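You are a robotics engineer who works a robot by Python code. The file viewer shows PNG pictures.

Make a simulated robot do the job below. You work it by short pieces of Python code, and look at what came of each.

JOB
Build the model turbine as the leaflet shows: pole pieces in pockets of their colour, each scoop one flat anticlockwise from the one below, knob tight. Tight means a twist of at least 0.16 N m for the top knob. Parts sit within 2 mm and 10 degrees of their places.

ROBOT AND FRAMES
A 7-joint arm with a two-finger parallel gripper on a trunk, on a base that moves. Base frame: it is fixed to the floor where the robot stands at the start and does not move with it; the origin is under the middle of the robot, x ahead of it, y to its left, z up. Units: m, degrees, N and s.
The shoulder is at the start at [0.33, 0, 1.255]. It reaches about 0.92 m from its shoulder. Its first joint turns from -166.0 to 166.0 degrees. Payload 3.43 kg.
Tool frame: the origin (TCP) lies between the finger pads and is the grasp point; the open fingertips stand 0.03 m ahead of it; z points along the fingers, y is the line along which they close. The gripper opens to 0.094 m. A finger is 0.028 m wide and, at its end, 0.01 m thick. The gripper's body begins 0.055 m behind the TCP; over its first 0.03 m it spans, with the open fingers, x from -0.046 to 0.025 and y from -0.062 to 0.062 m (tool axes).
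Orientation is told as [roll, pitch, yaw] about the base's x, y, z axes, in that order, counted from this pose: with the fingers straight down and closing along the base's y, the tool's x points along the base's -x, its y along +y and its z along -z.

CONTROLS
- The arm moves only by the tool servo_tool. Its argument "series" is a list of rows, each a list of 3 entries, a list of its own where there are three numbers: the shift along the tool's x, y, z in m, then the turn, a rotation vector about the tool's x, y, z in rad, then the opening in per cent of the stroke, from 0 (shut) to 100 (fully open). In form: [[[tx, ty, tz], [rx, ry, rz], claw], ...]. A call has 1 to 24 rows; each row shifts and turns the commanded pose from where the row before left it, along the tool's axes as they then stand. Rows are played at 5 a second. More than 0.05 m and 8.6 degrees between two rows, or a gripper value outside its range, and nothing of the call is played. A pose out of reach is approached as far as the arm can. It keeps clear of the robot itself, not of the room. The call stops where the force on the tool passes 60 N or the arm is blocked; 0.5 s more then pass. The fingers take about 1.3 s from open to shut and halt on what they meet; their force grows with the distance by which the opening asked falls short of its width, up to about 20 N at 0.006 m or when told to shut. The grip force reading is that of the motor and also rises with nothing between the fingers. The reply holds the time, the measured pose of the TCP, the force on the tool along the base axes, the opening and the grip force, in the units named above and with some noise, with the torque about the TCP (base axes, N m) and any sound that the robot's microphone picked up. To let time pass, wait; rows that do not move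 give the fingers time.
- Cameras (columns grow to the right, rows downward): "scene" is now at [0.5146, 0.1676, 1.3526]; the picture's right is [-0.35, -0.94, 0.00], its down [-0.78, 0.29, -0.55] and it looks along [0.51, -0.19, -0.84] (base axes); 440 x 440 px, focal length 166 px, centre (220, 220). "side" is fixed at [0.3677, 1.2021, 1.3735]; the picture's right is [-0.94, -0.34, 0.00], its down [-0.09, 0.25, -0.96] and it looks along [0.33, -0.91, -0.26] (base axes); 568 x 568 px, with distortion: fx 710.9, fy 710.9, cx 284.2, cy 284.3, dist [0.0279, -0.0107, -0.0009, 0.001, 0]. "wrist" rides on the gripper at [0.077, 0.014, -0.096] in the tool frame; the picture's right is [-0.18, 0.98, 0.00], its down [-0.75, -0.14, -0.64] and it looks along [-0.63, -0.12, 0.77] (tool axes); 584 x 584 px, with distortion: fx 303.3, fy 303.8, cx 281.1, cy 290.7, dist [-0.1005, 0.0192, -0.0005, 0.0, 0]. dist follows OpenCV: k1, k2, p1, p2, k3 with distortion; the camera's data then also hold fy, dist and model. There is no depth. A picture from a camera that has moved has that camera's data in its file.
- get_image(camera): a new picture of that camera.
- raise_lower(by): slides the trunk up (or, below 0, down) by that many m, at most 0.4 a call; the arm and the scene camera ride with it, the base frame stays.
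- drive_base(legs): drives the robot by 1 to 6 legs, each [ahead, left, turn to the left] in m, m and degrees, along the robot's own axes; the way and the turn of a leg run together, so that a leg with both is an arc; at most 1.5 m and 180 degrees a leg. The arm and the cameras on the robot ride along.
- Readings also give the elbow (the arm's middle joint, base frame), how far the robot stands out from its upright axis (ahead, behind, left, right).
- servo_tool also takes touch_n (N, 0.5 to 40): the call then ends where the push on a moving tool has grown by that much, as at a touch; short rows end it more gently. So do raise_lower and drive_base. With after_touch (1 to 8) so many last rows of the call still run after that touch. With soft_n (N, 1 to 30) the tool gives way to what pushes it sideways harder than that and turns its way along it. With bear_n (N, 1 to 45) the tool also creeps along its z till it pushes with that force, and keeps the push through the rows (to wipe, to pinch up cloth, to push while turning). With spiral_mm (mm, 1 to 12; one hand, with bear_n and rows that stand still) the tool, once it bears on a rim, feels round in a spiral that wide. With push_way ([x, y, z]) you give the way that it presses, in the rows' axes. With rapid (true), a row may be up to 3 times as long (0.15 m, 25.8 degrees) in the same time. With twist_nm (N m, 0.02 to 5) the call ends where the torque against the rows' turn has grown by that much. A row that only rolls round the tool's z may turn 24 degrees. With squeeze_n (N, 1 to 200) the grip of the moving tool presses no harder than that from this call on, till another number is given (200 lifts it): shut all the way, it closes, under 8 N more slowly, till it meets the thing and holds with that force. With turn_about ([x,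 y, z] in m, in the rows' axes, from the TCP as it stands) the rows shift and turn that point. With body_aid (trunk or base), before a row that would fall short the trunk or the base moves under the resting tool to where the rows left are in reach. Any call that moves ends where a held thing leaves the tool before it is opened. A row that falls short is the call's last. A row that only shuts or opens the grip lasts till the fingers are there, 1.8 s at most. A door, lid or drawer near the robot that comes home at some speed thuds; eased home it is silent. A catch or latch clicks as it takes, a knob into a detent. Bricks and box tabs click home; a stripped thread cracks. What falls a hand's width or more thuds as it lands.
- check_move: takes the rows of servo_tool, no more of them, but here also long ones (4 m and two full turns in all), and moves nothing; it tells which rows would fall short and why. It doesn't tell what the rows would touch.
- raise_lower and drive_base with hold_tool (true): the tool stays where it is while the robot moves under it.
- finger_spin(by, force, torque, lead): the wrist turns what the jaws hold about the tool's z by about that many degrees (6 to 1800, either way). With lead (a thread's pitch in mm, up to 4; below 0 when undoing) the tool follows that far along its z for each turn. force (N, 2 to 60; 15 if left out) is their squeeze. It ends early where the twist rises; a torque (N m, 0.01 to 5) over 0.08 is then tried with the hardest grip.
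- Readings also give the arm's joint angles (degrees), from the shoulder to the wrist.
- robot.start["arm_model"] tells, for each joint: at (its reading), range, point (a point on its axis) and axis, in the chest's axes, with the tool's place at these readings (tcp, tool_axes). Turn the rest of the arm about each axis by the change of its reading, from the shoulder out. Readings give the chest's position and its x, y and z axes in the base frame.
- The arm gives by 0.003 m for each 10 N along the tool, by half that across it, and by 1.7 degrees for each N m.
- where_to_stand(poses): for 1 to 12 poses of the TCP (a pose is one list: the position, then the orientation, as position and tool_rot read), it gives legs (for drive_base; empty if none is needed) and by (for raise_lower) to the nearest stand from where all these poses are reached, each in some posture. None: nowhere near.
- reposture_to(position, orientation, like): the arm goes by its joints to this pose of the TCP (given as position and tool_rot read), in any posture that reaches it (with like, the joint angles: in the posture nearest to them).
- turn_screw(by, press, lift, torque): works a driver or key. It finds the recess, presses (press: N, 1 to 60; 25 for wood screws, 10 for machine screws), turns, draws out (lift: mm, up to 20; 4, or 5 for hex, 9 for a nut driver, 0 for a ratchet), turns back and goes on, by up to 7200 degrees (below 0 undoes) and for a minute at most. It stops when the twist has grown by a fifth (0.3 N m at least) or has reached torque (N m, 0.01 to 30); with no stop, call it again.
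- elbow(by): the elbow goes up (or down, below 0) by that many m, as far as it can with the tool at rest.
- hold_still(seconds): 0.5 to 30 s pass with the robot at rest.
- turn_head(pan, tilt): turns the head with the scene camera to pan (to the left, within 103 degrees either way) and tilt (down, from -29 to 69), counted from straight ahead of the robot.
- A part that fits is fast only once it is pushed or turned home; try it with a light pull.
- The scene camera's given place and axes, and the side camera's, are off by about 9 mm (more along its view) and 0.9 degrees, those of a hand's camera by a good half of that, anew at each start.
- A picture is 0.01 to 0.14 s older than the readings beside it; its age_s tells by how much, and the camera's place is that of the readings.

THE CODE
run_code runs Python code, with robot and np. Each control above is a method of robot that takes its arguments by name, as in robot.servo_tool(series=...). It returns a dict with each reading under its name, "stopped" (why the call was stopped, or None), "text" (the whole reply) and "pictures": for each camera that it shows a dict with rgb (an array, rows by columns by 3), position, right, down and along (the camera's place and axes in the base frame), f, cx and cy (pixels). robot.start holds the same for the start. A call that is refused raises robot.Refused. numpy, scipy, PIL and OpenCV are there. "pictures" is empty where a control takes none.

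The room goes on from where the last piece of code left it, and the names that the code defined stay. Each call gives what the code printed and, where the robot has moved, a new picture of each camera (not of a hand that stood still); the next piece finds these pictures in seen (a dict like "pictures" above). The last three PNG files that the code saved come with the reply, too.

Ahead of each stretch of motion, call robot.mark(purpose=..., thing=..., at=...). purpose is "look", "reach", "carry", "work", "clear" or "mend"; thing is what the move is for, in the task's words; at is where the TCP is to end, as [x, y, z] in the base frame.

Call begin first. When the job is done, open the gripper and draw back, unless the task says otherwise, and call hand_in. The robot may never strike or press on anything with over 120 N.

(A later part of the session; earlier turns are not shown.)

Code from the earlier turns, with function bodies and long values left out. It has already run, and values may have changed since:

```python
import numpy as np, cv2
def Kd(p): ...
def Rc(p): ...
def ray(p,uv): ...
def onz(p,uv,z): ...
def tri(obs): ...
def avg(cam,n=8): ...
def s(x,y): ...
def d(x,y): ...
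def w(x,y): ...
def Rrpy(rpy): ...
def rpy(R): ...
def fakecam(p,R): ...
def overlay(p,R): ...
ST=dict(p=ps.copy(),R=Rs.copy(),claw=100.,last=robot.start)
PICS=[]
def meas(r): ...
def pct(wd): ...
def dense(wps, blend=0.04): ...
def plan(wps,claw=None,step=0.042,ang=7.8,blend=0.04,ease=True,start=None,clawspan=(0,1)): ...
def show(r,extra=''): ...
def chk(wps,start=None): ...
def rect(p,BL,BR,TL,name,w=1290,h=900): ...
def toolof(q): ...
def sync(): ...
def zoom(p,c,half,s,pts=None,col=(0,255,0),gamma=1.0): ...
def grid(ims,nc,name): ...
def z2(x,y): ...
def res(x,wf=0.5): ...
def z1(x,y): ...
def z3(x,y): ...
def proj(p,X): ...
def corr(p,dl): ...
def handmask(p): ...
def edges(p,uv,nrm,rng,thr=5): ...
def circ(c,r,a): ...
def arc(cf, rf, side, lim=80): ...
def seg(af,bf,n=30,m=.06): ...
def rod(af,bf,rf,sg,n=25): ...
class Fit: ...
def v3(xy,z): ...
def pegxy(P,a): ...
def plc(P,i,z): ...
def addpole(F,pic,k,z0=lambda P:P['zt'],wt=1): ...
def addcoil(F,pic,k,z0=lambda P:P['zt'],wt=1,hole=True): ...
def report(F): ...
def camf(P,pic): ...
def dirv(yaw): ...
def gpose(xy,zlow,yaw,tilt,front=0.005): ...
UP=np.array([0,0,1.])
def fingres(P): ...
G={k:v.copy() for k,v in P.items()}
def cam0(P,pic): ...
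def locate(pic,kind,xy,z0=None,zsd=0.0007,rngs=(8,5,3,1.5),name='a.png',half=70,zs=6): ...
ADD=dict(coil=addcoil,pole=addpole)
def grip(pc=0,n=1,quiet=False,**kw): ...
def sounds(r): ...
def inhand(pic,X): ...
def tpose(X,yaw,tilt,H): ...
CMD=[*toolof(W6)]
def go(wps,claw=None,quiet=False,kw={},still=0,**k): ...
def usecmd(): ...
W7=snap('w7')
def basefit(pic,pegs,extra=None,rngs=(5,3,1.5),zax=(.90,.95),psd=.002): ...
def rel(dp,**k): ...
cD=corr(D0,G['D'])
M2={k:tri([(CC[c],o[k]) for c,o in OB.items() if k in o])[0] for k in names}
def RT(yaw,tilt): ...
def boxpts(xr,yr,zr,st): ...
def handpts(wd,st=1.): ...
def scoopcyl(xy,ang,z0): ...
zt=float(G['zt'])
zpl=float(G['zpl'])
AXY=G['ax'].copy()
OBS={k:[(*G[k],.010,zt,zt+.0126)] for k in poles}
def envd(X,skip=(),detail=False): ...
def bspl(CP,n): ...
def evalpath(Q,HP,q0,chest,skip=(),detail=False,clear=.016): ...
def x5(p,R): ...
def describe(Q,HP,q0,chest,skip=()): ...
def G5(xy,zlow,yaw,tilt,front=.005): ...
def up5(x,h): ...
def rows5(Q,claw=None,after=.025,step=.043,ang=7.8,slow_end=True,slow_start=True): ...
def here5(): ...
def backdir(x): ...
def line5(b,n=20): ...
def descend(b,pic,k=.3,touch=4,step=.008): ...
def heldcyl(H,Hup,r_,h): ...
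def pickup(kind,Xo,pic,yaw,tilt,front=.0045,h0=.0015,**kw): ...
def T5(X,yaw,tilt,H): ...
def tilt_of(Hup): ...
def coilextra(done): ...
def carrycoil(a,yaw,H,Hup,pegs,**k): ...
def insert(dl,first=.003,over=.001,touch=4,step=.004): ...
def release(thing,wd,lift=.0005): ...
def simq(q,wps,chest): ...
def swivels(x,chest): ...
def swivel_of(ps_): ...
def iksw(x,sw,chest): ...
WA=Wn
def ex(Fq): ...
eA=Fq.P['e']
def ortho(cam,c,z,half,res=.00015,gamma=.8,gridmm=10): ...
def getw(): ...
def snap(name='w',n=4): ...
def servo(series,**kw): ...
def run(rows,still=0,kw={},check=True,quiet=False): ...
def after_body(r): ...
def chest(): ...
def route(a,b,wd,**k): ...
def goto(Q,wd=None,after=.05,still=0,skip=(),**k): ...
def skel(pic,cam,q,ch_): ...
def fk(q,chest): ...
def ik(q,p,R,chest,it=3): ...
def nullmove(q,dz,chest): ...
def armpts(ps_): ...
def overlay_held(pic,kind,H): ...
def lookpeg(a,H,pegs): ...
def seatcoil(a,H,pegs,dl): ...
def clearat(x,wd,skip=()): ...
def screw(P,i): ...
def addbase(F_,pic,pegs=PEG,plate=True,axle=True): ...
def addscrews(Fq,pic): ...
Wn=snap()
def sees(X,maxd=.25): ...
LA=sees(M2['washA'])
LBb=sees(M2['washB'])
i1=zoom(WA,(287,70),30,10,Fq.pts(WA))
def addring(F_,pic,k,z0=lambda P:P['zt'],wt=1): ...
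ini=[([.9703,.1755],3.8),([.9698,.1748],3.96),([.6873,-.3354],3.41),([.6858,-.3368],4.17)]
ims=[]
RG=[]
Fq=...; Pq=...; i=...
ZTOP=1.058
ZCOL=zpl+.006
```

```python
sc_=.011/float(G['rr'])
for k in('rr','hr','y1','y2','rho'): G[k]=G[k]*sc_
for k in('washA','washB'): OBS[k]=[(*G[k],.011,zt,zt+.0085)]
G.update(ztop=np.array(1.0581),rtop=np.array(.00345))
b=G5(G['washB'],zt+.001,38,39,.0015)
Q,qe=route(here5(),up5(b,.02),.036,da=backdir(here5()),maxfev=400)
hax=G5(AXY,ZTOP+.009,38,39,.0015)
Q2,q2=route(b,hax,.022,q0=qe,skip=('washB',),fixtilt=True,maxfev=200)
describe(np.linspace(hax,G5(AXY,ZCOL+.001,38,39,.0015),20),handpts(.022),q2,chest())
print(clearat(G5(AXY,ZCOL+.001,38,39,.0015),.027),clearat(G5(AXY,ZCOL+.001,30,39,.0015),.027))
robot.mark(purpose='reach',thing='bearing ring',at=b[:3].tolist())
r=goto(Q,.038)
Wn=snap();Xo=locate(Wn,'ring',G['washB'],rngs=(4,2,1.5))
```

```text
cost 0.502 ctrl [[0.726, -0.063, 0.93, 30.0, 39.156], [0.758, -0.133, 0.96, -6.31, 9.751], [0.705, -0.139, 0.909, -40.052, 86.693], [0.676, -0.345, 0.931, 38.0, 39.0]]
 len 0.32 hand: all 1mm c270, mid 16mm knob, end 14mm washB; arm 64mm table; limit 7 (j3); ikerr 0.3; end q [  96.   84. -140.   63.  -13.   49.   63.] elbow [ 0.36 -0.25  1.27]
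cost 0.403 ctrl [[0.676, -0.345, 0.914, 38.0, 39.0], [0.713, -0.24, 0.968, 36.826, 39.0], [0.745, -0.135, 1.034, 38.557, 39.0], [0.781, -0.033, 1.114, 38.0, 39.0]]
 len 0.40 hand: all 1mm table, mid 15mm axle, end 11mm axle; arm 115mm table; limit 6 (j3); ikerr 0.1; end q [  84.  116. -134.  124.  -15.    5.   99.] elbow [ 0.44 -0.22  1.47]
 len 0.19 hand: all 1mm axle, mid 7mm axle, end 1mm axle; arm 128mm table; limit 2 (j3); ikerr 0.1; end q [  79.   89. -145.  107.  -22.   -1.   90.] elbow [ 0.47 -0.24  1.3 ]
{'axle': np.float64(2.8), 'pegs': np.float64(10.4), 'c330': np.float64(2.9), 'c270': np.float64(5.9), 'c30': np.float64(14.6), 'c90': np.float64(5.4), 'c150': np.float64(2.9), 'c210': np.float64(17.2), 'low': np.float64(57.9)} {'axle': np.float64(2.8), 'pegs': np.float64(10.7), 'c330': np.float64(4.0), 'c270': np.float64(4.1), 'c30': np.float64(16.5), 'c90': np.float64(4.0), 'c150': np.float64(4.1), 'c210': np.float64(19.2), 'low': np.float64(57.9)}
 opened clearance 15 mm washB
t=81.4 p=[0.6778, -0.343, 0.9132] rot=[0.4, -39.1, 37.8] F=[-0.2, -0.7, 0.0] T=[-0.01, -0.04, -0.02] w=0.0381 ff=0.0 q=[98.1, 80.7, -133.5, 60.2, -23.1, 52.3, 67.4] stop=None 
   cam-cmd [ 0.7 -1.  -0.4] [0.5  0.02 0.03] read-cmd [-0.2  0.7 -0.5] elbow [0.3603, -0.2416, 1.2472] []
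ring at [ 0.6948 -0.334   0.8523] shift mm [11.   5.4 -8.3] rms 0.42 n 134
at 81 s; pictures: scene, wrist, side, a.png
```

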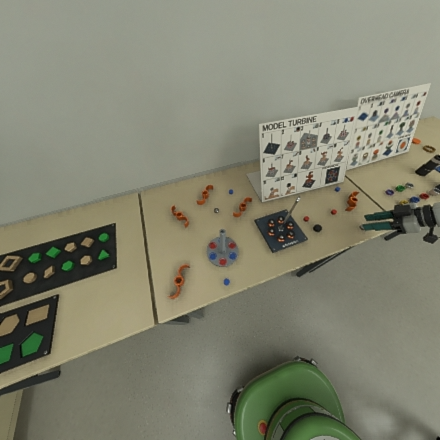

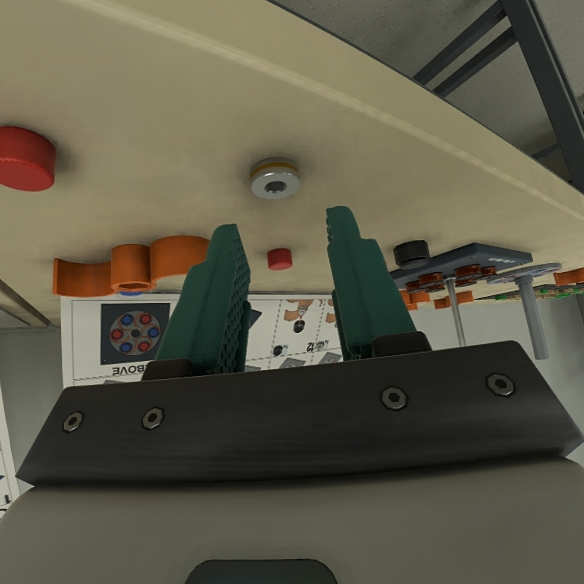

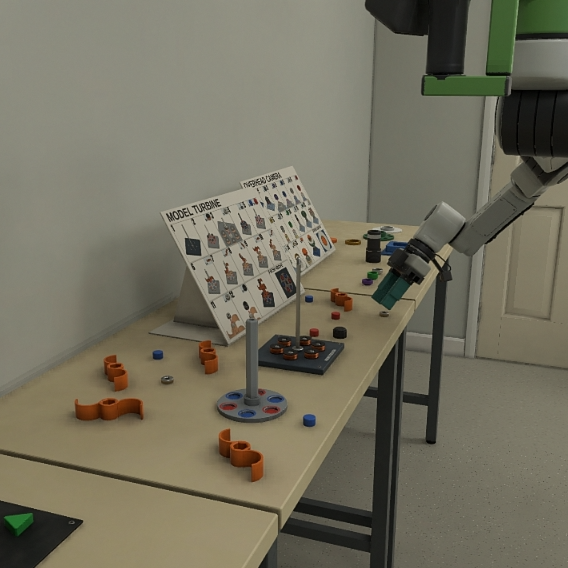

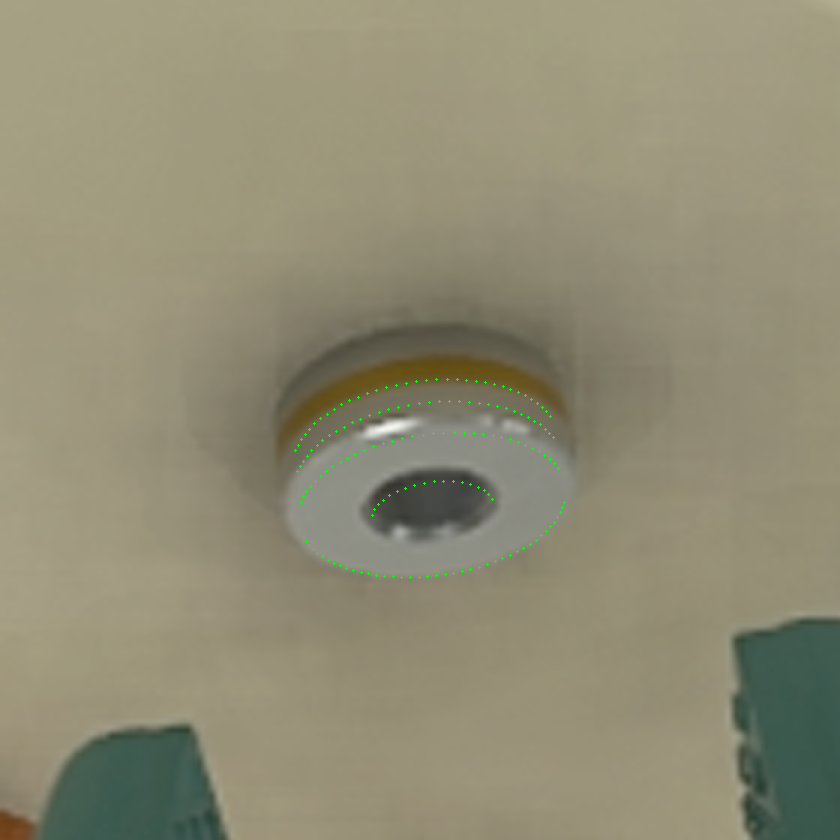

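```python
def coarse(Fq,pic,R_=14,cap=25):
    cam=Fq.camf(Fq.P,pic);U=[];N=[]
    for q,mk,wt,tag in Fq.cur:
        if q is not pic: continue
        f,T=mk(Fq.P,cam);X=f(Fq.P,cam);uv=proj(cam,X);tg=proj(cam,X+1e-5*T)-uv;tg/=np.linalg.norm(tg,axis=1)[:,None];U.append(uv);N.append(np.c_[-tg[:,1],tg[:,0]])
    U=np.vstack(U);N=np.vstack(N);f=cv2.GaussianBlur(pic['rgb'].astype(np.float32),(0,0),.7);gx=cv2.Sobel(f,cv2.CV_32F,1,0)/8;gy=cv2.Sobel(f,cv2.CV_32F,0,1)/8
    m=handmask(pic);gx[m]=0;gy[m]=0
    g=np.arange(-R_,R_+.1,.5);D_=np.stack(np.meshgrid(g,g),-1).reshape(-1,2);Q=(U[None]+D_[:,None]).astype(np.float32)
    a=cv2.remap(gx,Q[...,0],Q[...,1],cv2.INTER_LINEAR)*N[None,:,0,None]+cv2.remap(gy,Q[...,0],Q[...,1],cv2.INTER_LINEAR)*N[None,:,1,None]
    sc=np.sqrt(np.minimum(np.linalg.norm(a,axis=2),cap)).mean(1);return D_[sc.argmax()]
def locate(pic,kind,xy,z0=None,zsd=0.0007,rngs=(2.5,1.5,1.5),name='a.png',half=70,zs=6,R_=14,thr=3):
    P=dict(G);P['o']=np.array(xy[:2],float);P['oz']=np.array(G['zt'] if z0 is None else z0,float);zz=float(P['oz'])
    Fq=Fit(P,cam0); ADD[kind](Fq,pic,'o',z0=lambda P:P['oz']);c=cam0(P,pic)
    if R_:
        sh=coarse(Fq,pic,R_);X=v3(P['o'],zz+.005);Y=(X-c['position'])@c['_R'][:,2];v=ray(c,proj(c,X)+sh);X=c['position']+v*Y/(v@c['_R'][:,2]);Fq.P['o']=X[:2];Fq.P['oz']=np.array(X[2]-.005)
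    Fq.extra=lambda P:np.atleast_1d((P['oz']-zz)/zsd*1.5)
    P=Fq.solve(['o','oz'],rngs=(2.5,1.5,1.5),thr=thr); X=v3(P['o'],P['oz'])
    print(f"{kind} at {X} shift mm {np.round((X-v3(xy,zz))*1e3,1)} rms {Fq.rms:.2f} n {Fq.n}")
    if name: grid([zoom(pic,proj(cam0(P,pic),X),half,zs,Fq.pts(pic),gamma=.7)],1,name)
    return X
Xo=locate(Wn,'ring',G['washB'])
def route(a,b,wd,held=None,skip=(),da=UP,db=UP,q0=None,chest_=None,fixtilt=False,inits=None,maxfev=350,clear=.016,lift=.02,drop=.015,seed=0):
    a=np.array(a,float);b=np.array(b,float);q0=ST['last']['joint angles'] if q0 is None else q0;ch_=chest() if chest_ is None else chest_
    HP=handpts(wd,1.6);HPf=handpts(wd,.8)
    if held is not None: HP=np.vstack([HP,held]);HPf=np.vstack([HPf,held])
    sc=np.array([.03,.03,.03,15,0 if fixtilt else 6]);lo=np.minimum(a,b)[3:]-[12,12];hi=np.maximum(a,b)[3:]+[12,3]
    def cps(z):
        v1=a+(b-a)/3+z[2:7]*sc;v2=a+2*(b-a)/3+z[7:12]*sc;v1[3:]=np.clip(v1[3:],lo,hi);v2[3:]=np.clip(v2[3:],lo,hi)
        return [a,a+np.r_[np.array(da)*(lift+.01*abs(z[0])),0,0],v1,v2,b+np.r_[np.array(db)*(drop+.01*abs(z[1])),0,0],b]
    def cost(z):
        Q=bspl(cps(z),28);dq=np.diff(Q,axis=0);Ln=np.sqrt((dq[:,:3]**2).sum(1)+(np.radians(dq[:,3:])**2).sum(1)*.15**2).sum()
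        return Ln+.6*np.sqrt((np.diff(Q[:,:3],2,axis=0)**2).sum())+.5*evalpath(Q,HP,q0,ch_,skip,clear=clear)+.001*np.abs(dq[:,3:]).sum()
    Z=[np.r_[dz*.5,dz*.5,dx,0,dz,0,0,dx,0,dz,0,0] for dx,dz in (inits or [(0,0),(0,.8),(0,2),(0,4),(0,7),(-2,1.5),(-4,2),(-6,3),(2,2)])]
    cs=[cost(z) for z in Z];z=Z[int(np.argmin(cs))];c=min(cs);rs=np.random.RandomState(seed);sg=.5
    for i in range(maxfev):
        zz=z+sg*rs.randn(12)*(rs.rand(12)<.5);cc=cost(zz)
        if cc<c: z,c=zz,cc;sg=min(sg*1.4,1.5)
        else: sg=max(sg*.94,.06)
    print('cost %.3f'%c,'ctrl',np.round(cps(z),3)[1:5].tolist());qe=describe(bspl(cps(z),50),HPf,q0,ch_,skip)
    return bspl(cps(z),120),qe
qn=ST['last']['joint angles'];print('swivel',swivel_of(fk(qn,chest())[2]))
for dz in(0,-.07,-.13):
  for yw in(30,75):
    q0=nullmove(qn,dz,chest()) if dz else np.array(qn);print('== dz',dz,'yaw',yw,q0.round(),swivel_of(fk(q0,chest())[2]).round())
    hax=G5(AXY,ZTOP+.009,yw,39,.0015)
    Q2,q2=route(b,hax,.022,q0=q0,skip=('washB',),fixtilt=True,maxfev=100)
    describe(np.linspace(hax,G5(AXY,ZCOL+.001,yw,39,.0015),20),handpts(.022),q2,chest())
```

```text
ring at [ 0.6843 -0.341   0.8588] shift mm [ 0.4 -1.5 -1.8] rms 0.12 n 183
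swivel 22.03227081181951
== dz 0 yaw 30 [  98.   81. -134.   60.  -23.   52.   67.] 22.0
cost 0.412 ctrl [[0.676, -0.345, 0.914, 38.0, 39.0], [0.726, -0.208, 0.987, 34.044, 39.0], [0.746, -0.135, 1.034, 32.84, 39.0], [0.78, -0.032, 1.114, 30.0, 39.0]]
 len 0.40 hand: all 1mm table, mid 13mm axle, end 11mm axle; arm 114mm table; limit 7 (j2); ikerr 0.2; end q [  82.  117. -136.  126.  -24.   -1.  116.] elbow [ 0.45 -0.22  1.48]
 len 0.19 hand: all 1mm axle, mid 7mm axle, end 1mm axle; arm 130mm table; limit -0 (j3); ikerr 0.1; end q [  77.   90. -147.  108.  -33.   -9.  108.] elbow [ 0.48 -0.24  1.3 ]
== dz 0 yaw 75 [  98.   81. -134.   60.  -23.   52.   67.] 22.0
cost 0.449 ctrl [[0.676, -0.345, 0.914, 38.0, 39.0], [0.713, -0.242, 0.962, 50.333, 39.0], [0.749, -0.139, 1.031, 62.667, 39.0], [0.786, -0.036, 1.114, 75.0, 39.0]]
 len 0.39 hand: all 1mm table, mid 19mm axle, end 11mm axle; arm 114mm table; limit 13 (j3); ikerr 0.1; end q [  81.  105. -124.  103.  -31.   45.   85.] elbow [ 0.46 -0.24  1.41]
 len 0.19 hand: all 1mm axle, mid 7mm axle, end 1mm axle; arm 115mm axle; limit 12 (j3); ikerr 0.1; end q [  76.   84. -135.   87.  -37.   39.   75.] elbow [ 0.49 -0.23  1.27]
== dz -0.07 yaw 30 [ 103.   67. -105.   54.  -59.   66.   80.] -6.0
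cost 0.481 ctrl [[0.676, -0.345, 0.914, 38.0, 39.0], [0.735, -0.207, 0.991, 36.464, 39.0], [0.761, -0.152, 1.033, 40.769, 39.0], [0.78, -0.032, 1.114, 30.0, 39.0]]
 len 0.40 hand: all 1mm table, mid 13mm axle, end 11mm axle; arm 111mm table; limit -0 (j7); ikerr 0.2; end q [  93.   94. -107.  119.  -89.   35.  172.] elbow [ 0.39 -0.26  1.35]
 len 0.19 hand: all 1mm axle, mid 7mm axle, end 1mm axle; arm 101mm axle; limit -0 (j7); ikerr 0.1; end q [  89.   76. -123.  103. -103.   24.  166.] elbow [ 0.41 -0.24  1.23]
== dz -0.07 yaw 75 [ 103.   67. -105.   54.  -59.   66.   80.] -6.0
cost 0.449 ctrl [[0.676, -0.345, 0.914, 38.0, 39.0], [0.713, -0.242, 0.962, 50.333, 39.0], [0.749, -0.139, 1.031, 62.667, 39.0], [0.786, -0.036, 1.114, 75.0, 39.0]]
 len 0.39 hand: all 1mm table, mid 19mm axle, end 11mm axle; arm 111mm table; limit 40 (j3); ikerr 0.1; end q [  87.   82. -100.   99.  -62.   66.  107.] elbow [ 0.43 -0.25  1.28]
 len 0.19 hand: all 1mm axle, mid 7mm axle, end 1mm axle; arm 115mm axle; limit 35 (j3); ikerr 0.1; end q [  85.   66. -112.   83.  -70.   59.   92.] elbow [ 0.44 -0.21  1.17]
== dz -0.13 yaw 30 [102.  53. -73.  53. -89.  81.  84.] -33.0
cost 0.412 ctrl [[0.676, -0.345, 0.914, 38.0, 39.0], [0.73, -0.211, 0.983, 32.123, 39.0], [0.75, -0.136, 1.036, 34.835, 39.0], [0.78, -0.032, 1.114, 30.0, 39.0]]
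 len 0.40 hand: all 1mm table, mid 13mm axle, end 11mm axle; arm 111mm table; limit 9 (j7); ikerr 0.1; end q [  96.   52.  -76.  119. -109.   81.  163.] elbow [ 0.39 -0.18  1.11]
 len 0.19 hand: all 1mm axle, mid 7mm axle, end 1mm axle; arm 109mm axle; limit 9 (j7); ikerr 0.2; end q [ 110.   37.  -98.  104. -119.   65.  141.] elbow [ 0.34 -0.1   1.04]
== dz -0.13 yaw 75 [102.  53. -73.  53. -89.  81.  84.] -33.0
cost 0.449 ctrl [[0.676, -0.345, 0.914, 38.0, 39.0], [0.713, -0.242, 0.962, 50.333, 39.0], [0.749, -0.139, 1.031, 62.667, 39.0], [0.786, -0.036, 1.114, 75.0, 39.0]]
 len 0.39 hand: all 1mm table, mid 19mm axle, end 11mm axle; arm 111mm table; limit 24 (j6); ikerr 0.1; end q [ 85.  59. -76.  97. -84.  91. 114.] elbow [ 0.44 -0.2   1.15]
 len 0.19 hand: all 1mm axle, mid 7mm axle, end 1mm axle; arm 115mm axle; limit 24 (j6); ikerr 0.1; end q [ 89.  45. -87.  82. -96.  82.  95.] elbow [ 0.42 -0.15  1.07]
at 81 s; pictures: a.png
```

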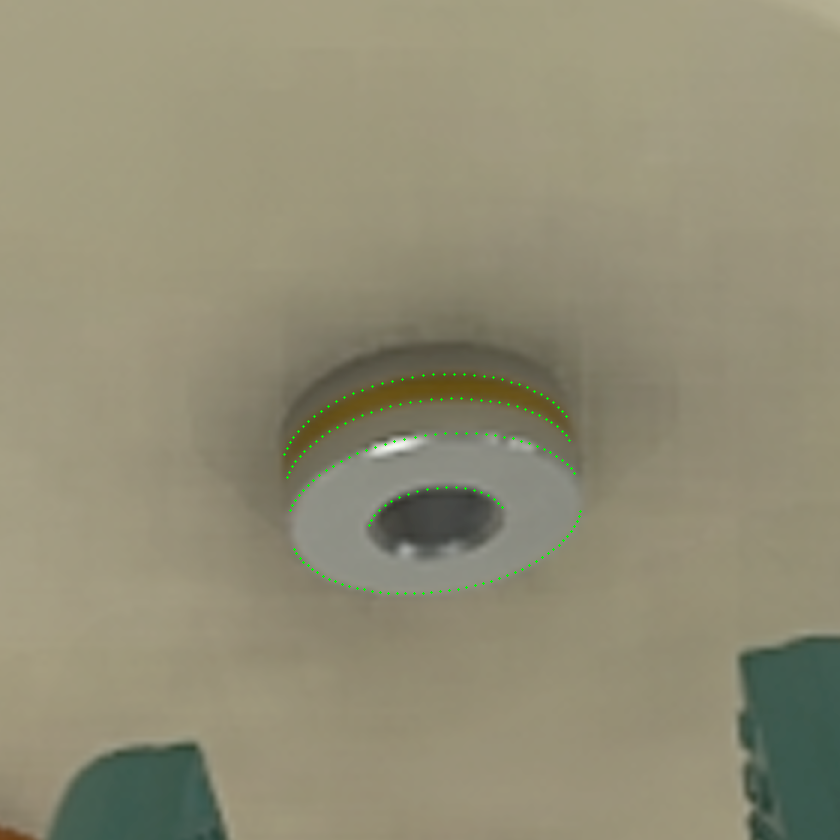

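```python
H,Hup=pickup('ring',Xo,Wn,38,39,front=.0015,h0=.0014);OBS.pop('washB')
hax=T5(v3(AXY,ZTOP+.010),88,tilt_of(Hup),H)
Q,qe=route(here5(),hax,.022,held=heldcyl(H,Hup,.011,.0085),fixtilt=True,maxfev=300,clear=.022)
qs=describe(np.linspace(hax,T5(v3(AXY,ZCOL),88,tilt_of(Hup),H),20),handpts(.022),qe,chest())
```

```text
t=82.6 p=[0.6777, -0.3448, 0.8918] rot=[0.1, -38.8, 38.0] F=[0.4, 0.2, 0.1] T=[0.01, 0.03, -0.01] w=0.0381 ff=0.1 q=[98.4, 76.8, -130.3, 56.5, -28.1, 53.6, 68.1] stop=None 
   cam-cmd [-1.1 -0.2  0.9] [0.   0.12 0.08] read-cmd [-0.2 -0.3 -0.8] elbow [0.3577, -0.2333, 1.2252] []
t=83.3 p=[0.6778, -0.3449, 0.8914] rot=[0.1, -38.8, 38.0] F=[-0.2, 0.1, 0.0] T=[0.0, -0.01, 0.0] w=0.0209 ff=20.6 q=[98.3, 76.8, -130.3, 56.4, -28.1, 53.6, 68.1] stop=None 
ring at [ 0.6834 -0.34    0.8599] shift mm [-0.8  1.   1.1] rms 0.15 n 178
in hand [ 0.0129 -0.      0.0323] front/height of low corner mm [2.3 1.1]
cost 0.480 ctrl [[0.676, -0.346, 0.913, 38.0, 39.0], [0.713, -0.243, 0.962, 54.667, 38.969], [0.751, -0.14, 1.031, 70.668, 38.939], [0.788, -0.037, 1.116, 88.0, 38.908]]
 len 0.40 hand: all -1mm table, mid 17mm axle, end 10mm axle; arm 112mm table; limit 17 (j3); ikerr 0.1; end q [  79.  101. -120.   97.  -35.   58.   79.] elbow [ 0.48 -0.24  1.38]
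 len 0.19 hand: all 1mm axle, mid 7mm axle, end 1mm axle; arm 115mm axle; limit 16 (j3); ikerr 0.1; end q [  73.   81. -131.   81.  -42.   51.   69.] elbow [ 0.51 -0.22  1.25]
at 83 s; pictures: scene, wrist, side, b.png
```

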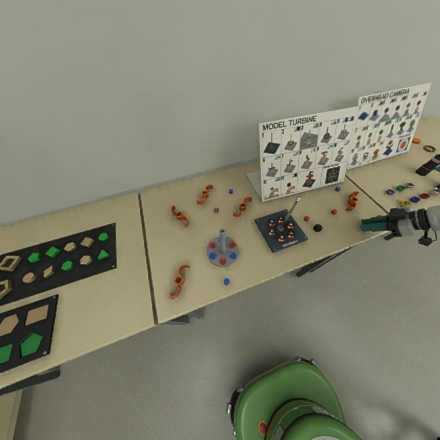

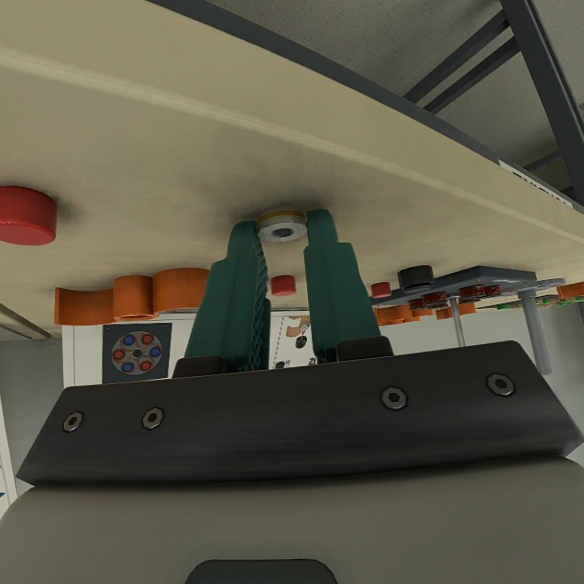

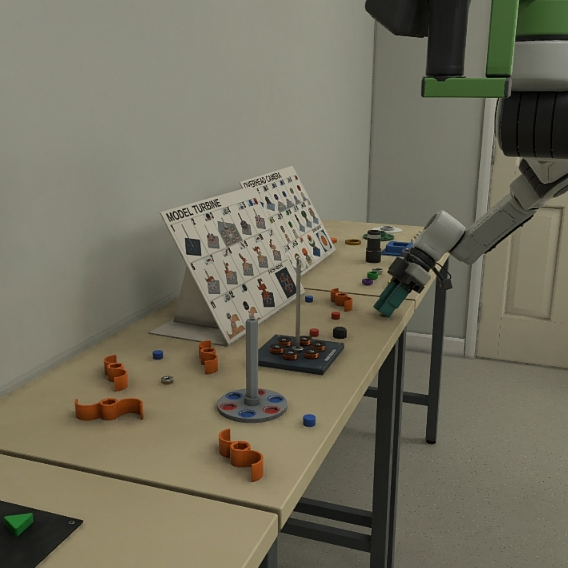

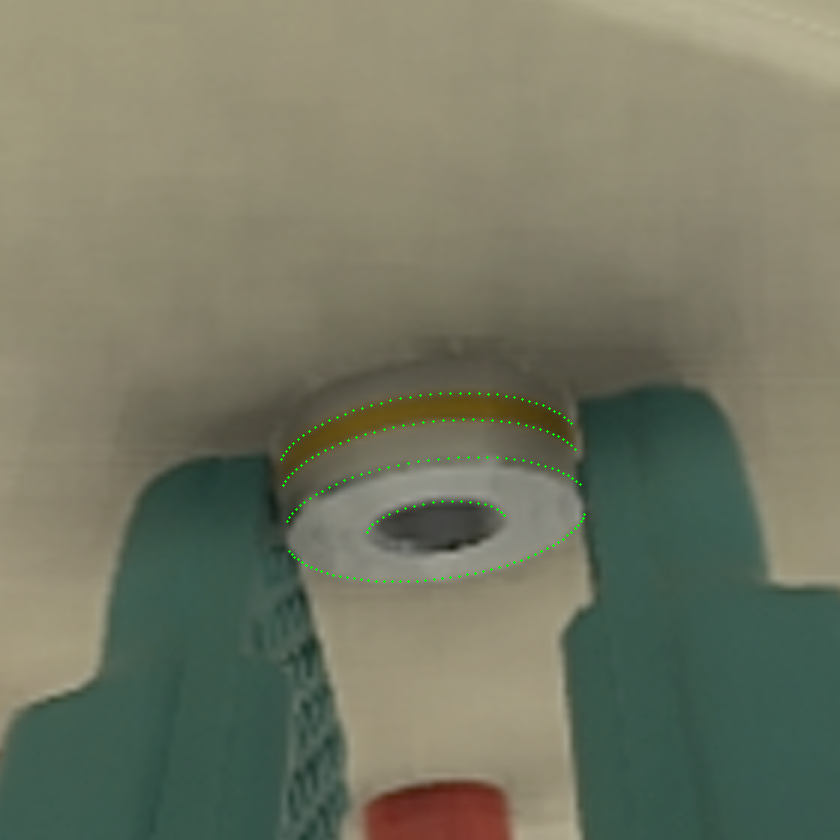

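```python
def tipfit(pic,coilsv=(),plate=True,zax=(.96,1.045),tip=True,psd=.002,extra=None):
    P=dict(G);P['e']=np.zeros(6);Fq=Fit(P,cam0)
    if plate: addbase(Fq,pic,pegs=[],axle=False)
    for sg in(1,-1): Fq.add(pic,rod(lambda P:v3(P['ax'],zax[0]),lambda P:v3(P['ax'],zax[1]),lambda P:P['rax'],sg,40),1,'axle')
    if tip: Fq.add(pic,arc(lambda P:v3(P['ax'],P['ztop']),lambda P:P['rtop'],'far',75),1.5,'tip')
    for a in coilsv: Fq.P[f'c{a}']=pegxy(G,a);addcoil(Fq,pic,f'c{a}',z0=lambda P:P['zpl'],wt=.3)
    if extra: extra(Fq)
    Fq.extra=lambda P:P['e']/np.r_[[psd]*3,[.0015]*3]*.5
    P=Fq.solve(['e'],rngs=(6,3,1.5),thr=3);cT=cam0(P,pic);cR=corr(pic,G['w'])
    print('tip fit e',np.round(P['e']*np.r_[[1e3]*3,[57.3]*3],2),'rms %.2f n %d'%(Fq.rms,Fq.n))
    return (lambda X:(np.array(X)-cT['position'])@cT['_R']@cR['_R'].T+cR['position']),Fq
robot.mark(purpose='carry',thing='bearing ring',at=T5(v3(AXY,ZCOL),88,39,H)[:3].tolist())
r=goto(Q,still=1)
Wn=snap();fm,Fq=tipfit(Wn);pp,X=overlay_held(Wn,'ring',H);dl=fm(v3(AXY,ZTOP))-X;print('tip-ring',dl*1e3)
grid([zoom(Wn,(290,170),170,2,Fq.pts(Wn),gamma=.7),zoom(Wn,(282,205),42,8,np.vstack([pp,Fq.pts(Wn)]),gamma=.7)],2,'a.png')
```

```text
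t=86.2 p=[0.7866, -0.0355, 1.0999] rot=[-0.3, -39.0, 88.2] F=[-0.9, 0.8, -0.4] T=[0.01, -0.02, 0.02] w=0.0209 ff=19.7 q=[79.4, 99.0, -119.6, 96.1, -37.4, 58.1, 79.8] stop=None 
   cam-cmd [-3.1 -1.   0.4] [ 0.18 -0.23 -0.03] read-cmd [-2.8  0.  -1.3] elbow [0.482, -0.2347, 1.3824] []
tip fit e [-1.75 -2.26  1.17 -0.4   0.01  0.  ] rms 0.13 n 152
tip-ring [ 1.2594  0.0731 -8.6358]
at 86 s; pictures: scene, wrist, side, a.png
```

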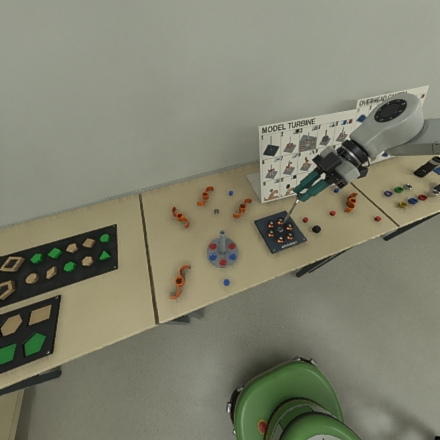

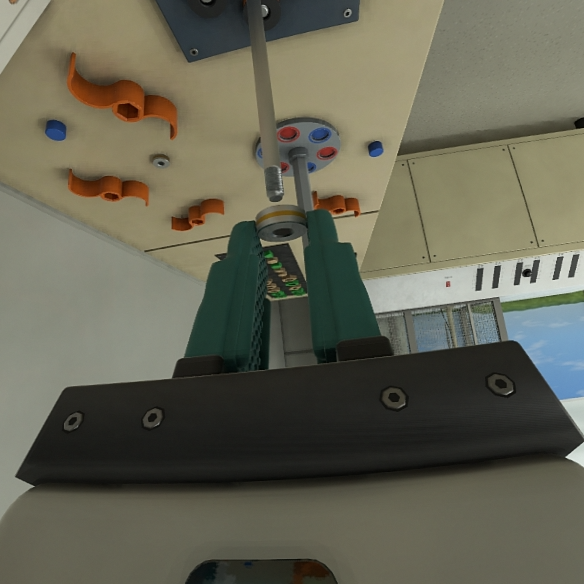

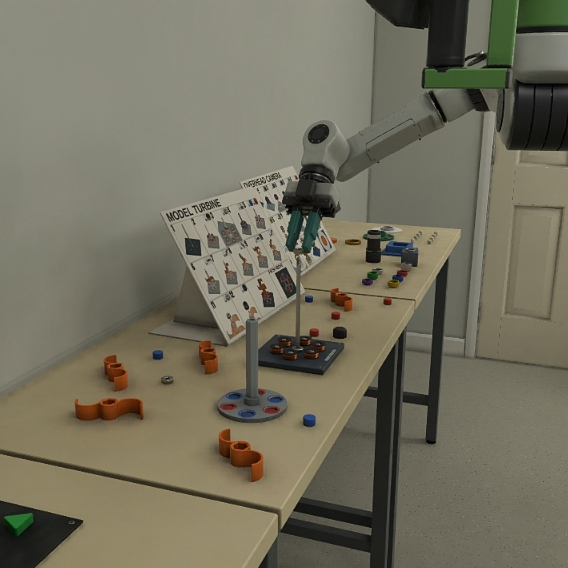

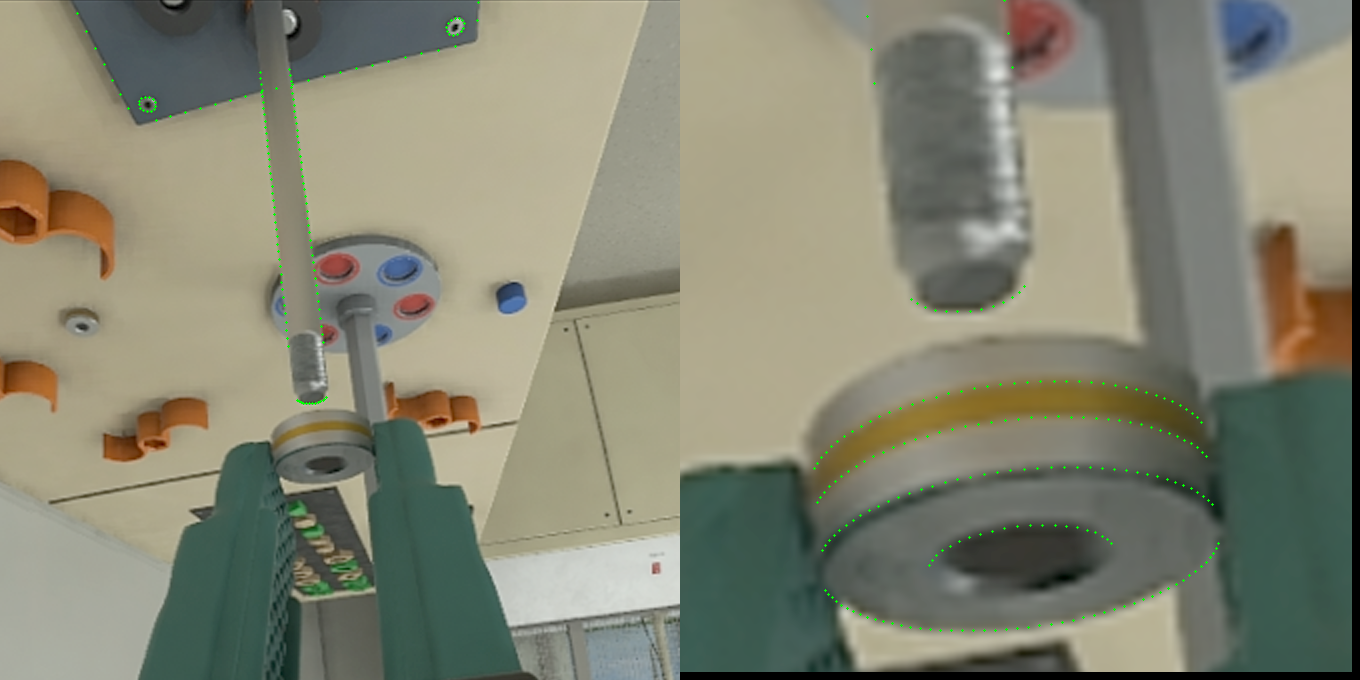

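```python
WT=Wn
fm,Fq=tipfit(WT,tip=False,coilsv=(90,30));print('no tip',(fm(v3(AXY,ZTOP))-X)*1e3);eT=Fq.P['e']
Pq=dict(G);Pq.update(eA=eA,eT=eT,ztop=1.0586,rtop=.0029,zth=1.046,rth=.004,zsh=1.057)
Fq=Fit(Pq,lambda P,pic:corr(pic,P['w']+(P['eA'] if pic is WA else P['eT'])) if pic['name'][0]=='w' else corr(pic,P['D']))
for q in(WA,WT):
    Fq.add(q,arc(lambda P:v3(P['ax'],P['ztop']),lambda P:P['rtop'],'far',65))
    Fq.add(q,arc(lambda P:v3(P['ax'],P['ztop']),lambda P:P['rtop'],'near',65),.5)
Pq=Fq.solve(['ztop','rtop'],rngs=(2,1.5),thr=3);print(Pq['ztop'],Pq['rtop'],Fq.rms)
grid([zoom(WA,(287,80),20,14,Fq.pts(WA)),zoom(WT,(276,192),20,14,Fq.pts(WT))],2,'a.png')
for q,e in((WA,eA),(WT,eT)):
    Pz=dict(G);Pz.update(e=e,ztop=1.0586,rtop=.003);Fz=Fit(Pz,cam0);Fz.add(q,arc(lambda P:v3(P['ax'],P['ztop']),lambda P:P['rtop'],'far',65));print(Fz.solve(['ztop'],rngs=(3,1.5))['ztop'])
Dn=avg('side',8);Dn['name']='D';grid([zoom(Dn,(300,252),25,16,proj(cD,np.array([v3(AXY,1.0586),v3(AXY,1.04)])))],1,'b.png')
```

```text
tip fit e [-1.67 -0.31  2.12 -0.01  0.01  0.01] rms 0.14 n 180
no tip [ 1.0971 -0.7847 -9.5187]
1.0588645589491406 0.0030157706750074216 0.09420508270102225
1.0588656411046837
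1.05970021171666
at 86 s; pictures: a.png, b.png
```

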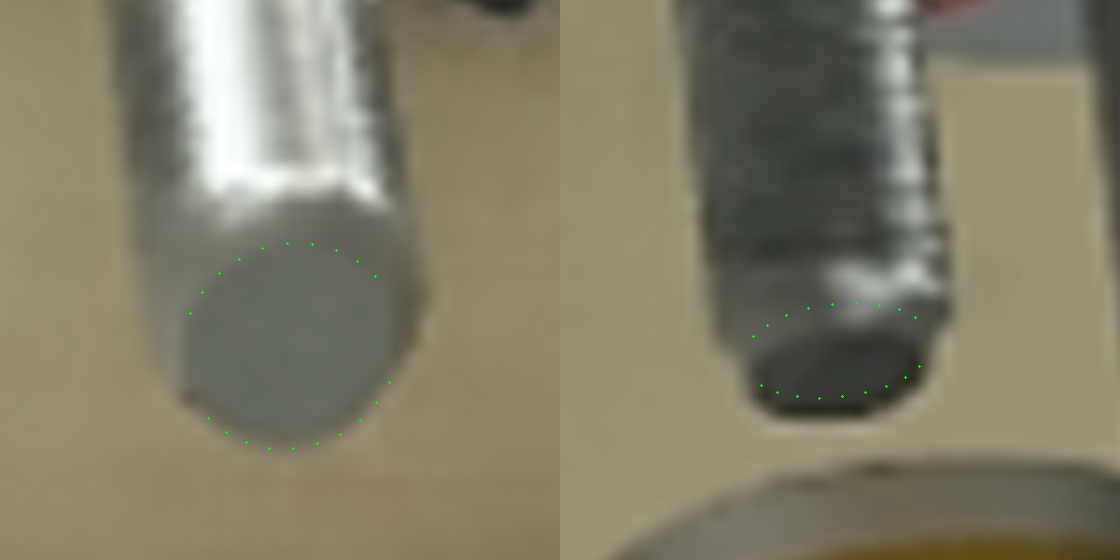

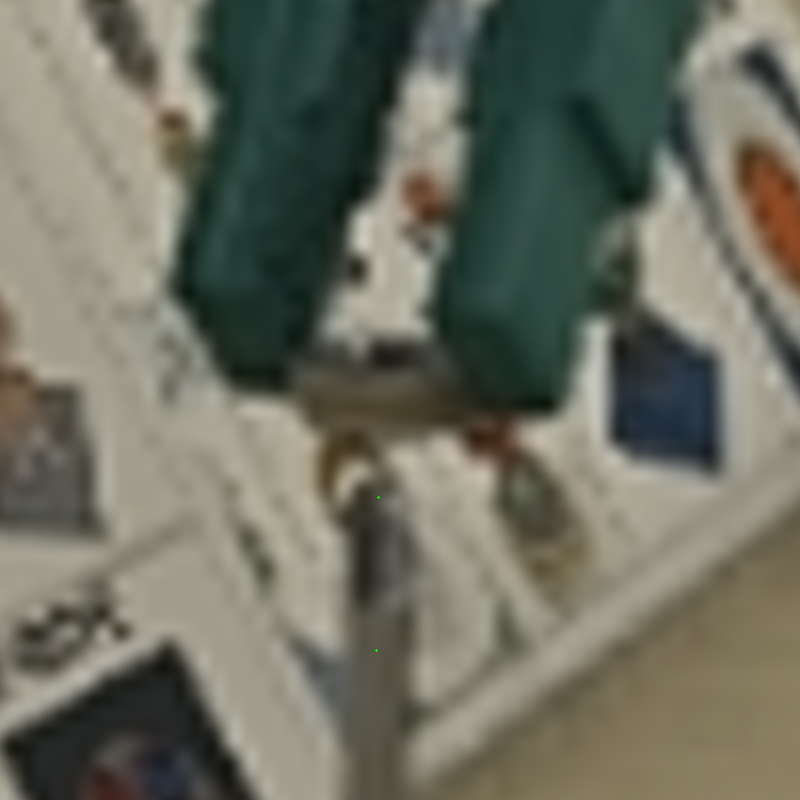

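```python
G.update(ztop=np.array(1.0595),rtop=np.array(.003));ZTOP=1.0595;OBS['axle'][0]=(*AXY,.004,zpl,ZTOP)
fm,Fq=tipfit(WT,coilsv=(90,30));dl=fm(v3(AXY,ZTOP))-X;print(dl*1e3)
r=insert(dl*[.9,.9,1],first=.004,over=.016,touch=5,step=.005)
Wn=snap();fm,Fq=tipfit(Wn,tip=False,coilsv=(90,30),zax=(.96,1.035));pp,X=overlay_held(Wn,'ring',H);dl=fm(v3(AXY,ZTOP))-X;print('tip-ring',dl*1e3)
grid([zoom(Wn,(282,220),50,8,pp,gamma=.7)],1,'a.png')
```

```text
tip fit e [-1.63 -0.58  2.25 -0.04  0.   -0.01] rms 0.13 n 190
[ 1.1176 -0.8882 -7.7768]
t=87.5 p=[0.7882, -0.0348, 1.091] rot=[-0.3, -39.0, 88.2] F=[0.2, 0.2, 0.1] T=[-0.01, 0.01, -0.03] w=0.0209 ff=20.1 q=[78.9, 98.1, -120.3, 95.3, -37.8, 57.7, 79.3] stop=stopped in row 4: the force on the tool changed by as much as was asked; the commanded pose now lies on the row's line, as far along as the tool got 
   cam-cmd [-1.7  0.6 -0. ] [ 0.17 -0.24  0.05] read-cmd [-2.2  1.5  0. ] elbow [0.4833, -0.2374, 1.3744] []
tip fit e [-1.09 -0.43  0.37 -0.27 -0.04 -0.01] rms 0.11 n 201
tip-ring [-0.6907 -0.2098  1.7551]
at 87 s; pictures: scene, wrist, side, a.png
```

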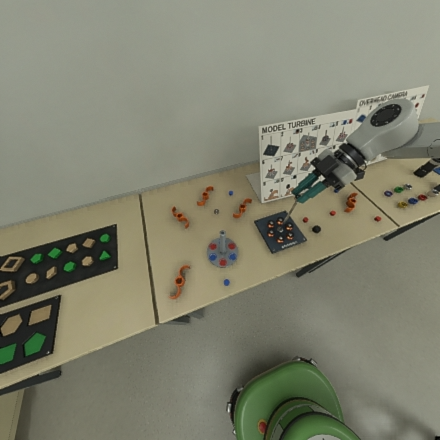

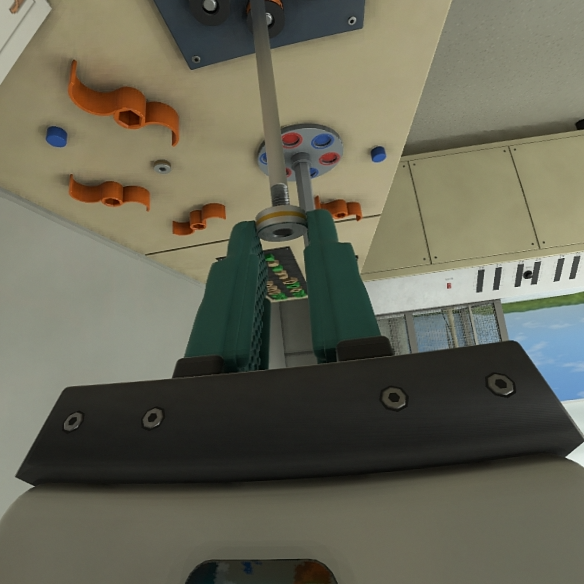

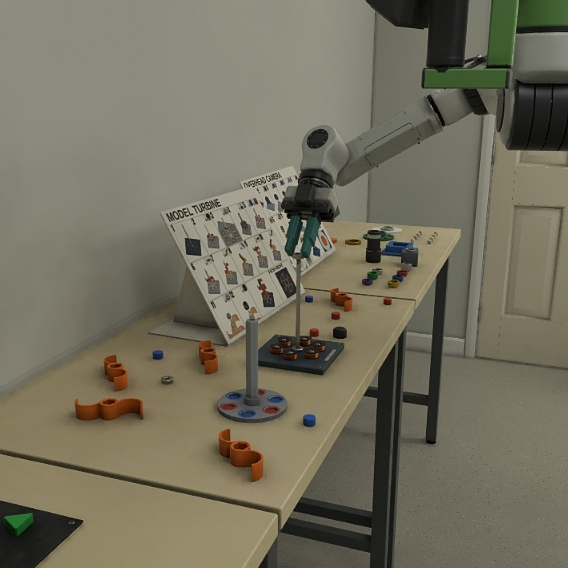

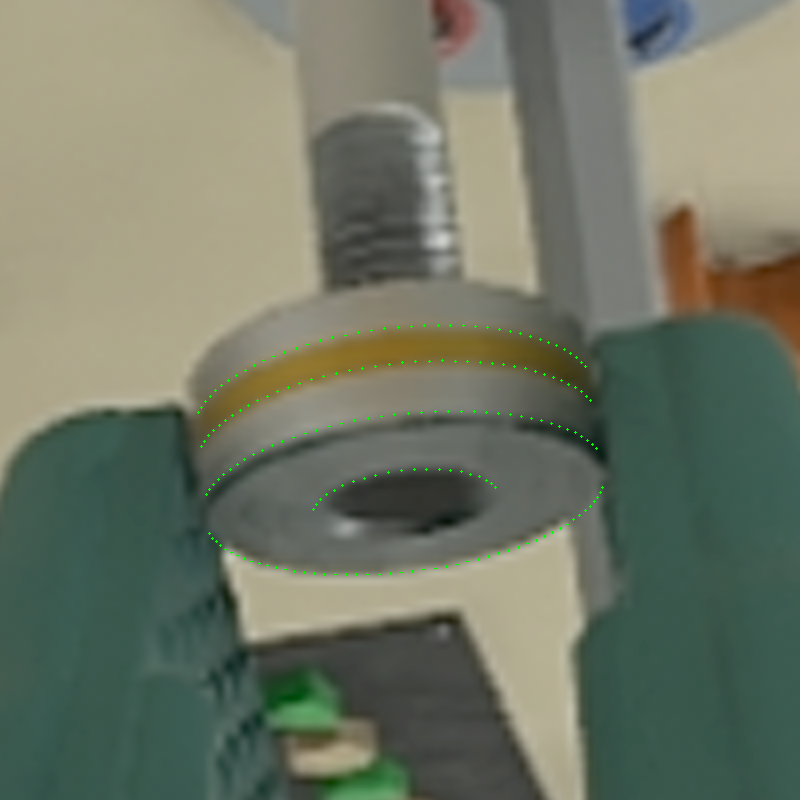

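```python
eT=tipfit(WT,coilsv=(90,30))[1].P['e']
Pz=dict(G);Pz.update(e=eT,zth=1.0445);Fz=Fit(Pz,cam0);Fz.add(WT,arc(lambda P:v3(P['ax'],P['zth']),lambda P:P['rax'],'near',60));G['zth']=Fz.solve(['zth'],rngs=(4,2,1.5),thr=3)['zth'];print('thread starts',G['zth'])
def thr_extra(pic): return lambda Fq:Fq.add(pic,arc(lambda P:v3(P['ax'],P['zth']),lambda P:P['rax'],'near',60),1.5,'thread')
fm,Fq=tipfit(Wn,tip=False,coilsv=(90,30),zax=(.96,1.04),extra=thr_extra(Wn));dl=fm(v3(AXY,ZTOP))-X;print('tip-ring',dl*1e3)
grid([zoom(WT,(276,180),25,10,Fz.pts(WT)),zoom(Wn,(280,195),25,10,Fq.pts(Wn))],2,'b.png')
r=insert(np.array([dl[0],dl[1],-.014]),first=.0005,over=0,touch=7,step=.005)
Wn=snap();fm,Fq=tipfit(Wn,tip=False,coilsv=(90,30),zax=(.96,1.03));pp,X=overlay_held(Wn,'ring',H);dl=fm(v3(AXY,ZTOP))-X;print('tip-ring',dl*1e3)
grid([zoom(Wn,(282,220),50,8,pp,gamma=.7)],1,'a.png')
```

```text
tip fit e [-1.63 -0.58  2.25 -0.04  0.   -0.01] rms 0.13 n 190
thread starts 1.0457801930863837
tip fit e [-1.03  0.59  1.04 -0.05 -0.04 -0.01] rms 0.14 n 211
tip-ring [-0.7852 -0.8398  1.3752]
t=88.4 p=[0.7885, -0.0373, 1.0774] rot=[-0.3, -39.1, 88.1] F=[-1.3, 0.9, 1.0] T=[0.01, 0.04, 0.0] w=0.0209 ff=19.7 q=[78.6, 96.8, -121.2, 94.4, -38.3, 57.2, 78.6] stop=None 
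   cam-cmd [-0.5  1.4  2.1] [ 0.19 -0.23  0.05] read-cmd [-1.1 -0.1  0.4] elbow [0.4849, -0.2373, 1.366] []
tip fit e [-1.05 -3.85 -1.85 -0.76 -0.01  0.05] rms 0.12 n 245
tip-ring [-0.3142  2.2477 15.4169]
at 88 s; pictures: scene, wrist, side, b.png, a.png
```

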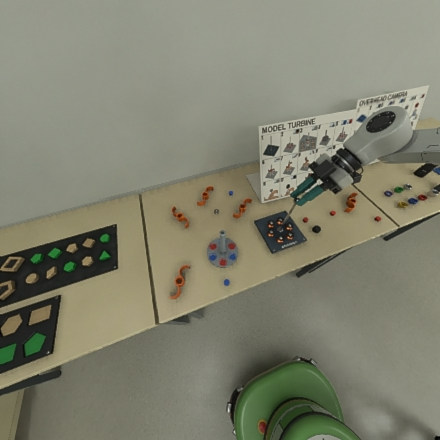

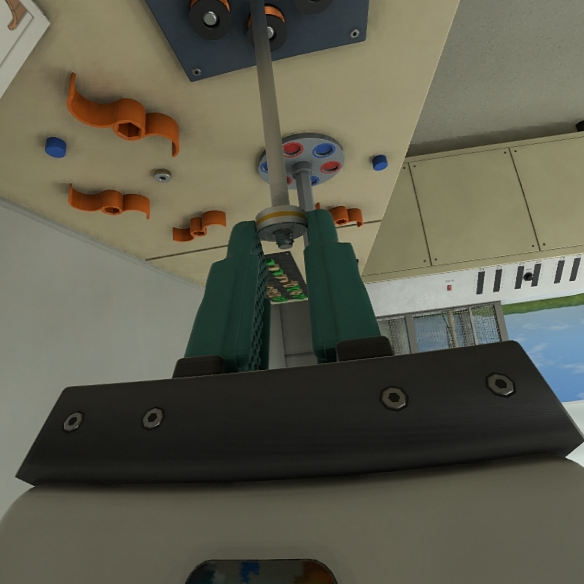

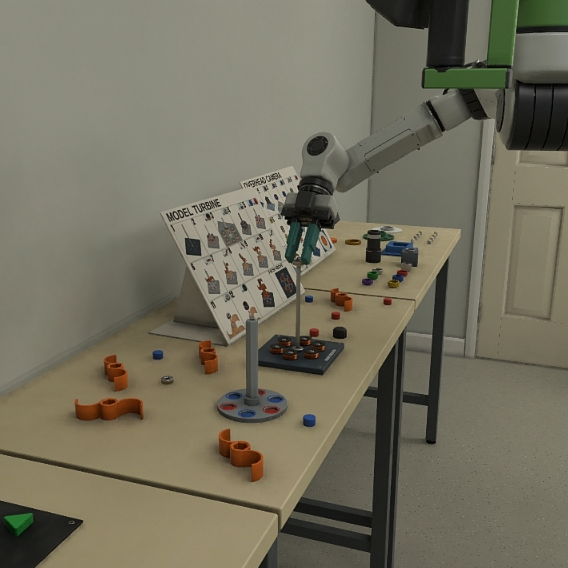

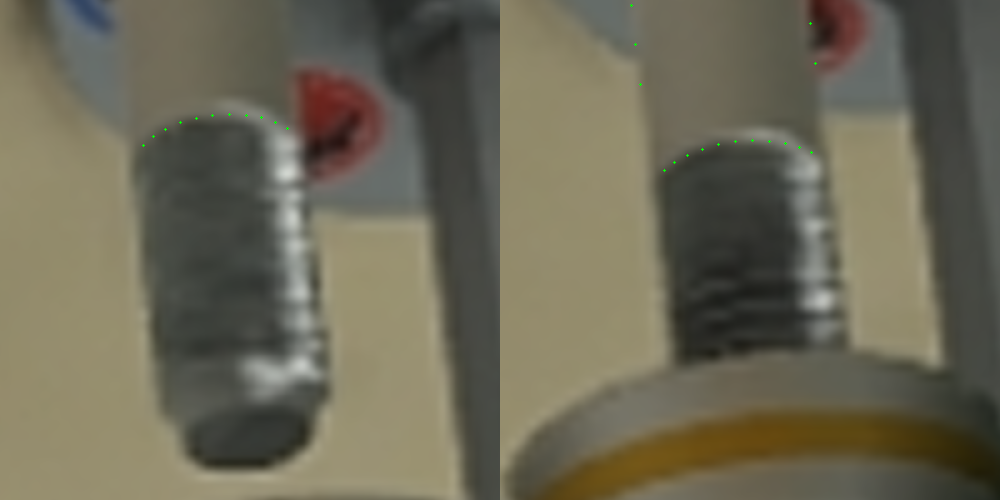

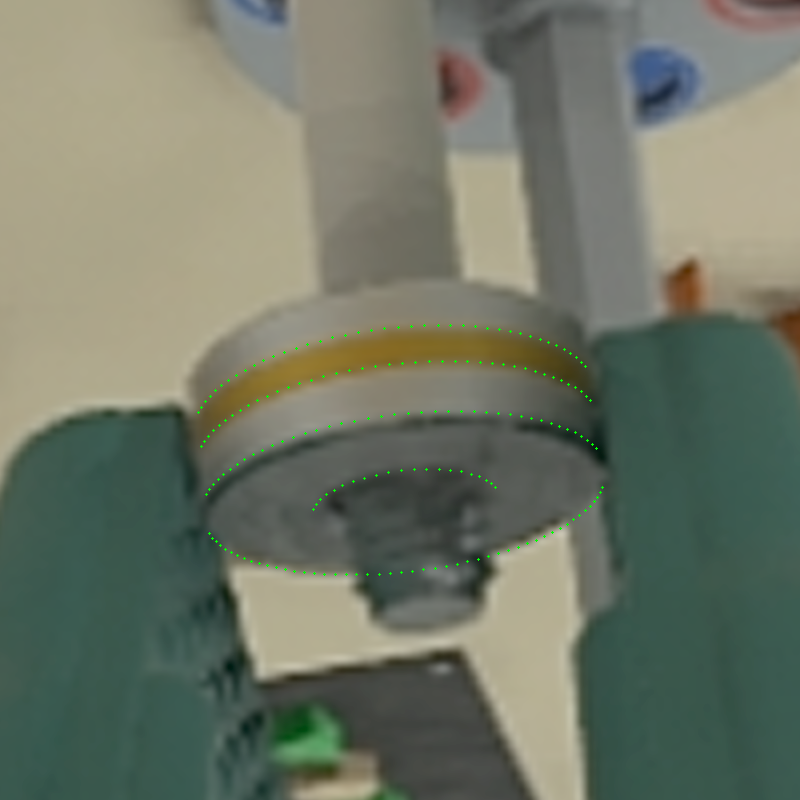

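```python
pS=toolof(Wn)[0]
r=run(rows5(line5(up5(here5(),-.150)),step=.014),kw=dict(soft_n=3))
Wn=snap();fm,Fq=basefit(Wn,[],zax=(.91,.95));pp,X=overlay_held(Wn,'ring',H);dl=fm(v3(AXY,ZCOL))-X;print('seat-ring',dl*1e3,'moved',(toolof(Wn)[0]-pS)*1e3)
grid([zoom(Wn,(282,220),50,8,pp,gamma=.7)],1,'a.png')
```

```text
t=91.6 p=[0.7896, -0.0369, 0.9263] rot=[0.1, -38.6, 88.0] F=[-0.5, 0.6, 0.3] T=[0.05, 0.01, -0.01] w=0.0209 ff=20.3 q=[73.9, 81.6, -129.8, 80.9, -42.8, 52.2, 70.0] stop=None 
   cam-cmd [-1.4  0.   0.1] [-0.22  0.12  0.06] read-cmd [-0.   0.3 -0.7] elbow [0.5078, -0.2249, 1.2641] []
base fit e [-1.13  0.18  1.57 -0.15 -0.02 -0.05] rms 0.09 n 184
seat-ring [ -0.2692   0.2091 -15.9789] moved [  -0.8836   -1.3831 -152.0574]
at 92 s; pictures: scene, wrist, side, a.png
```

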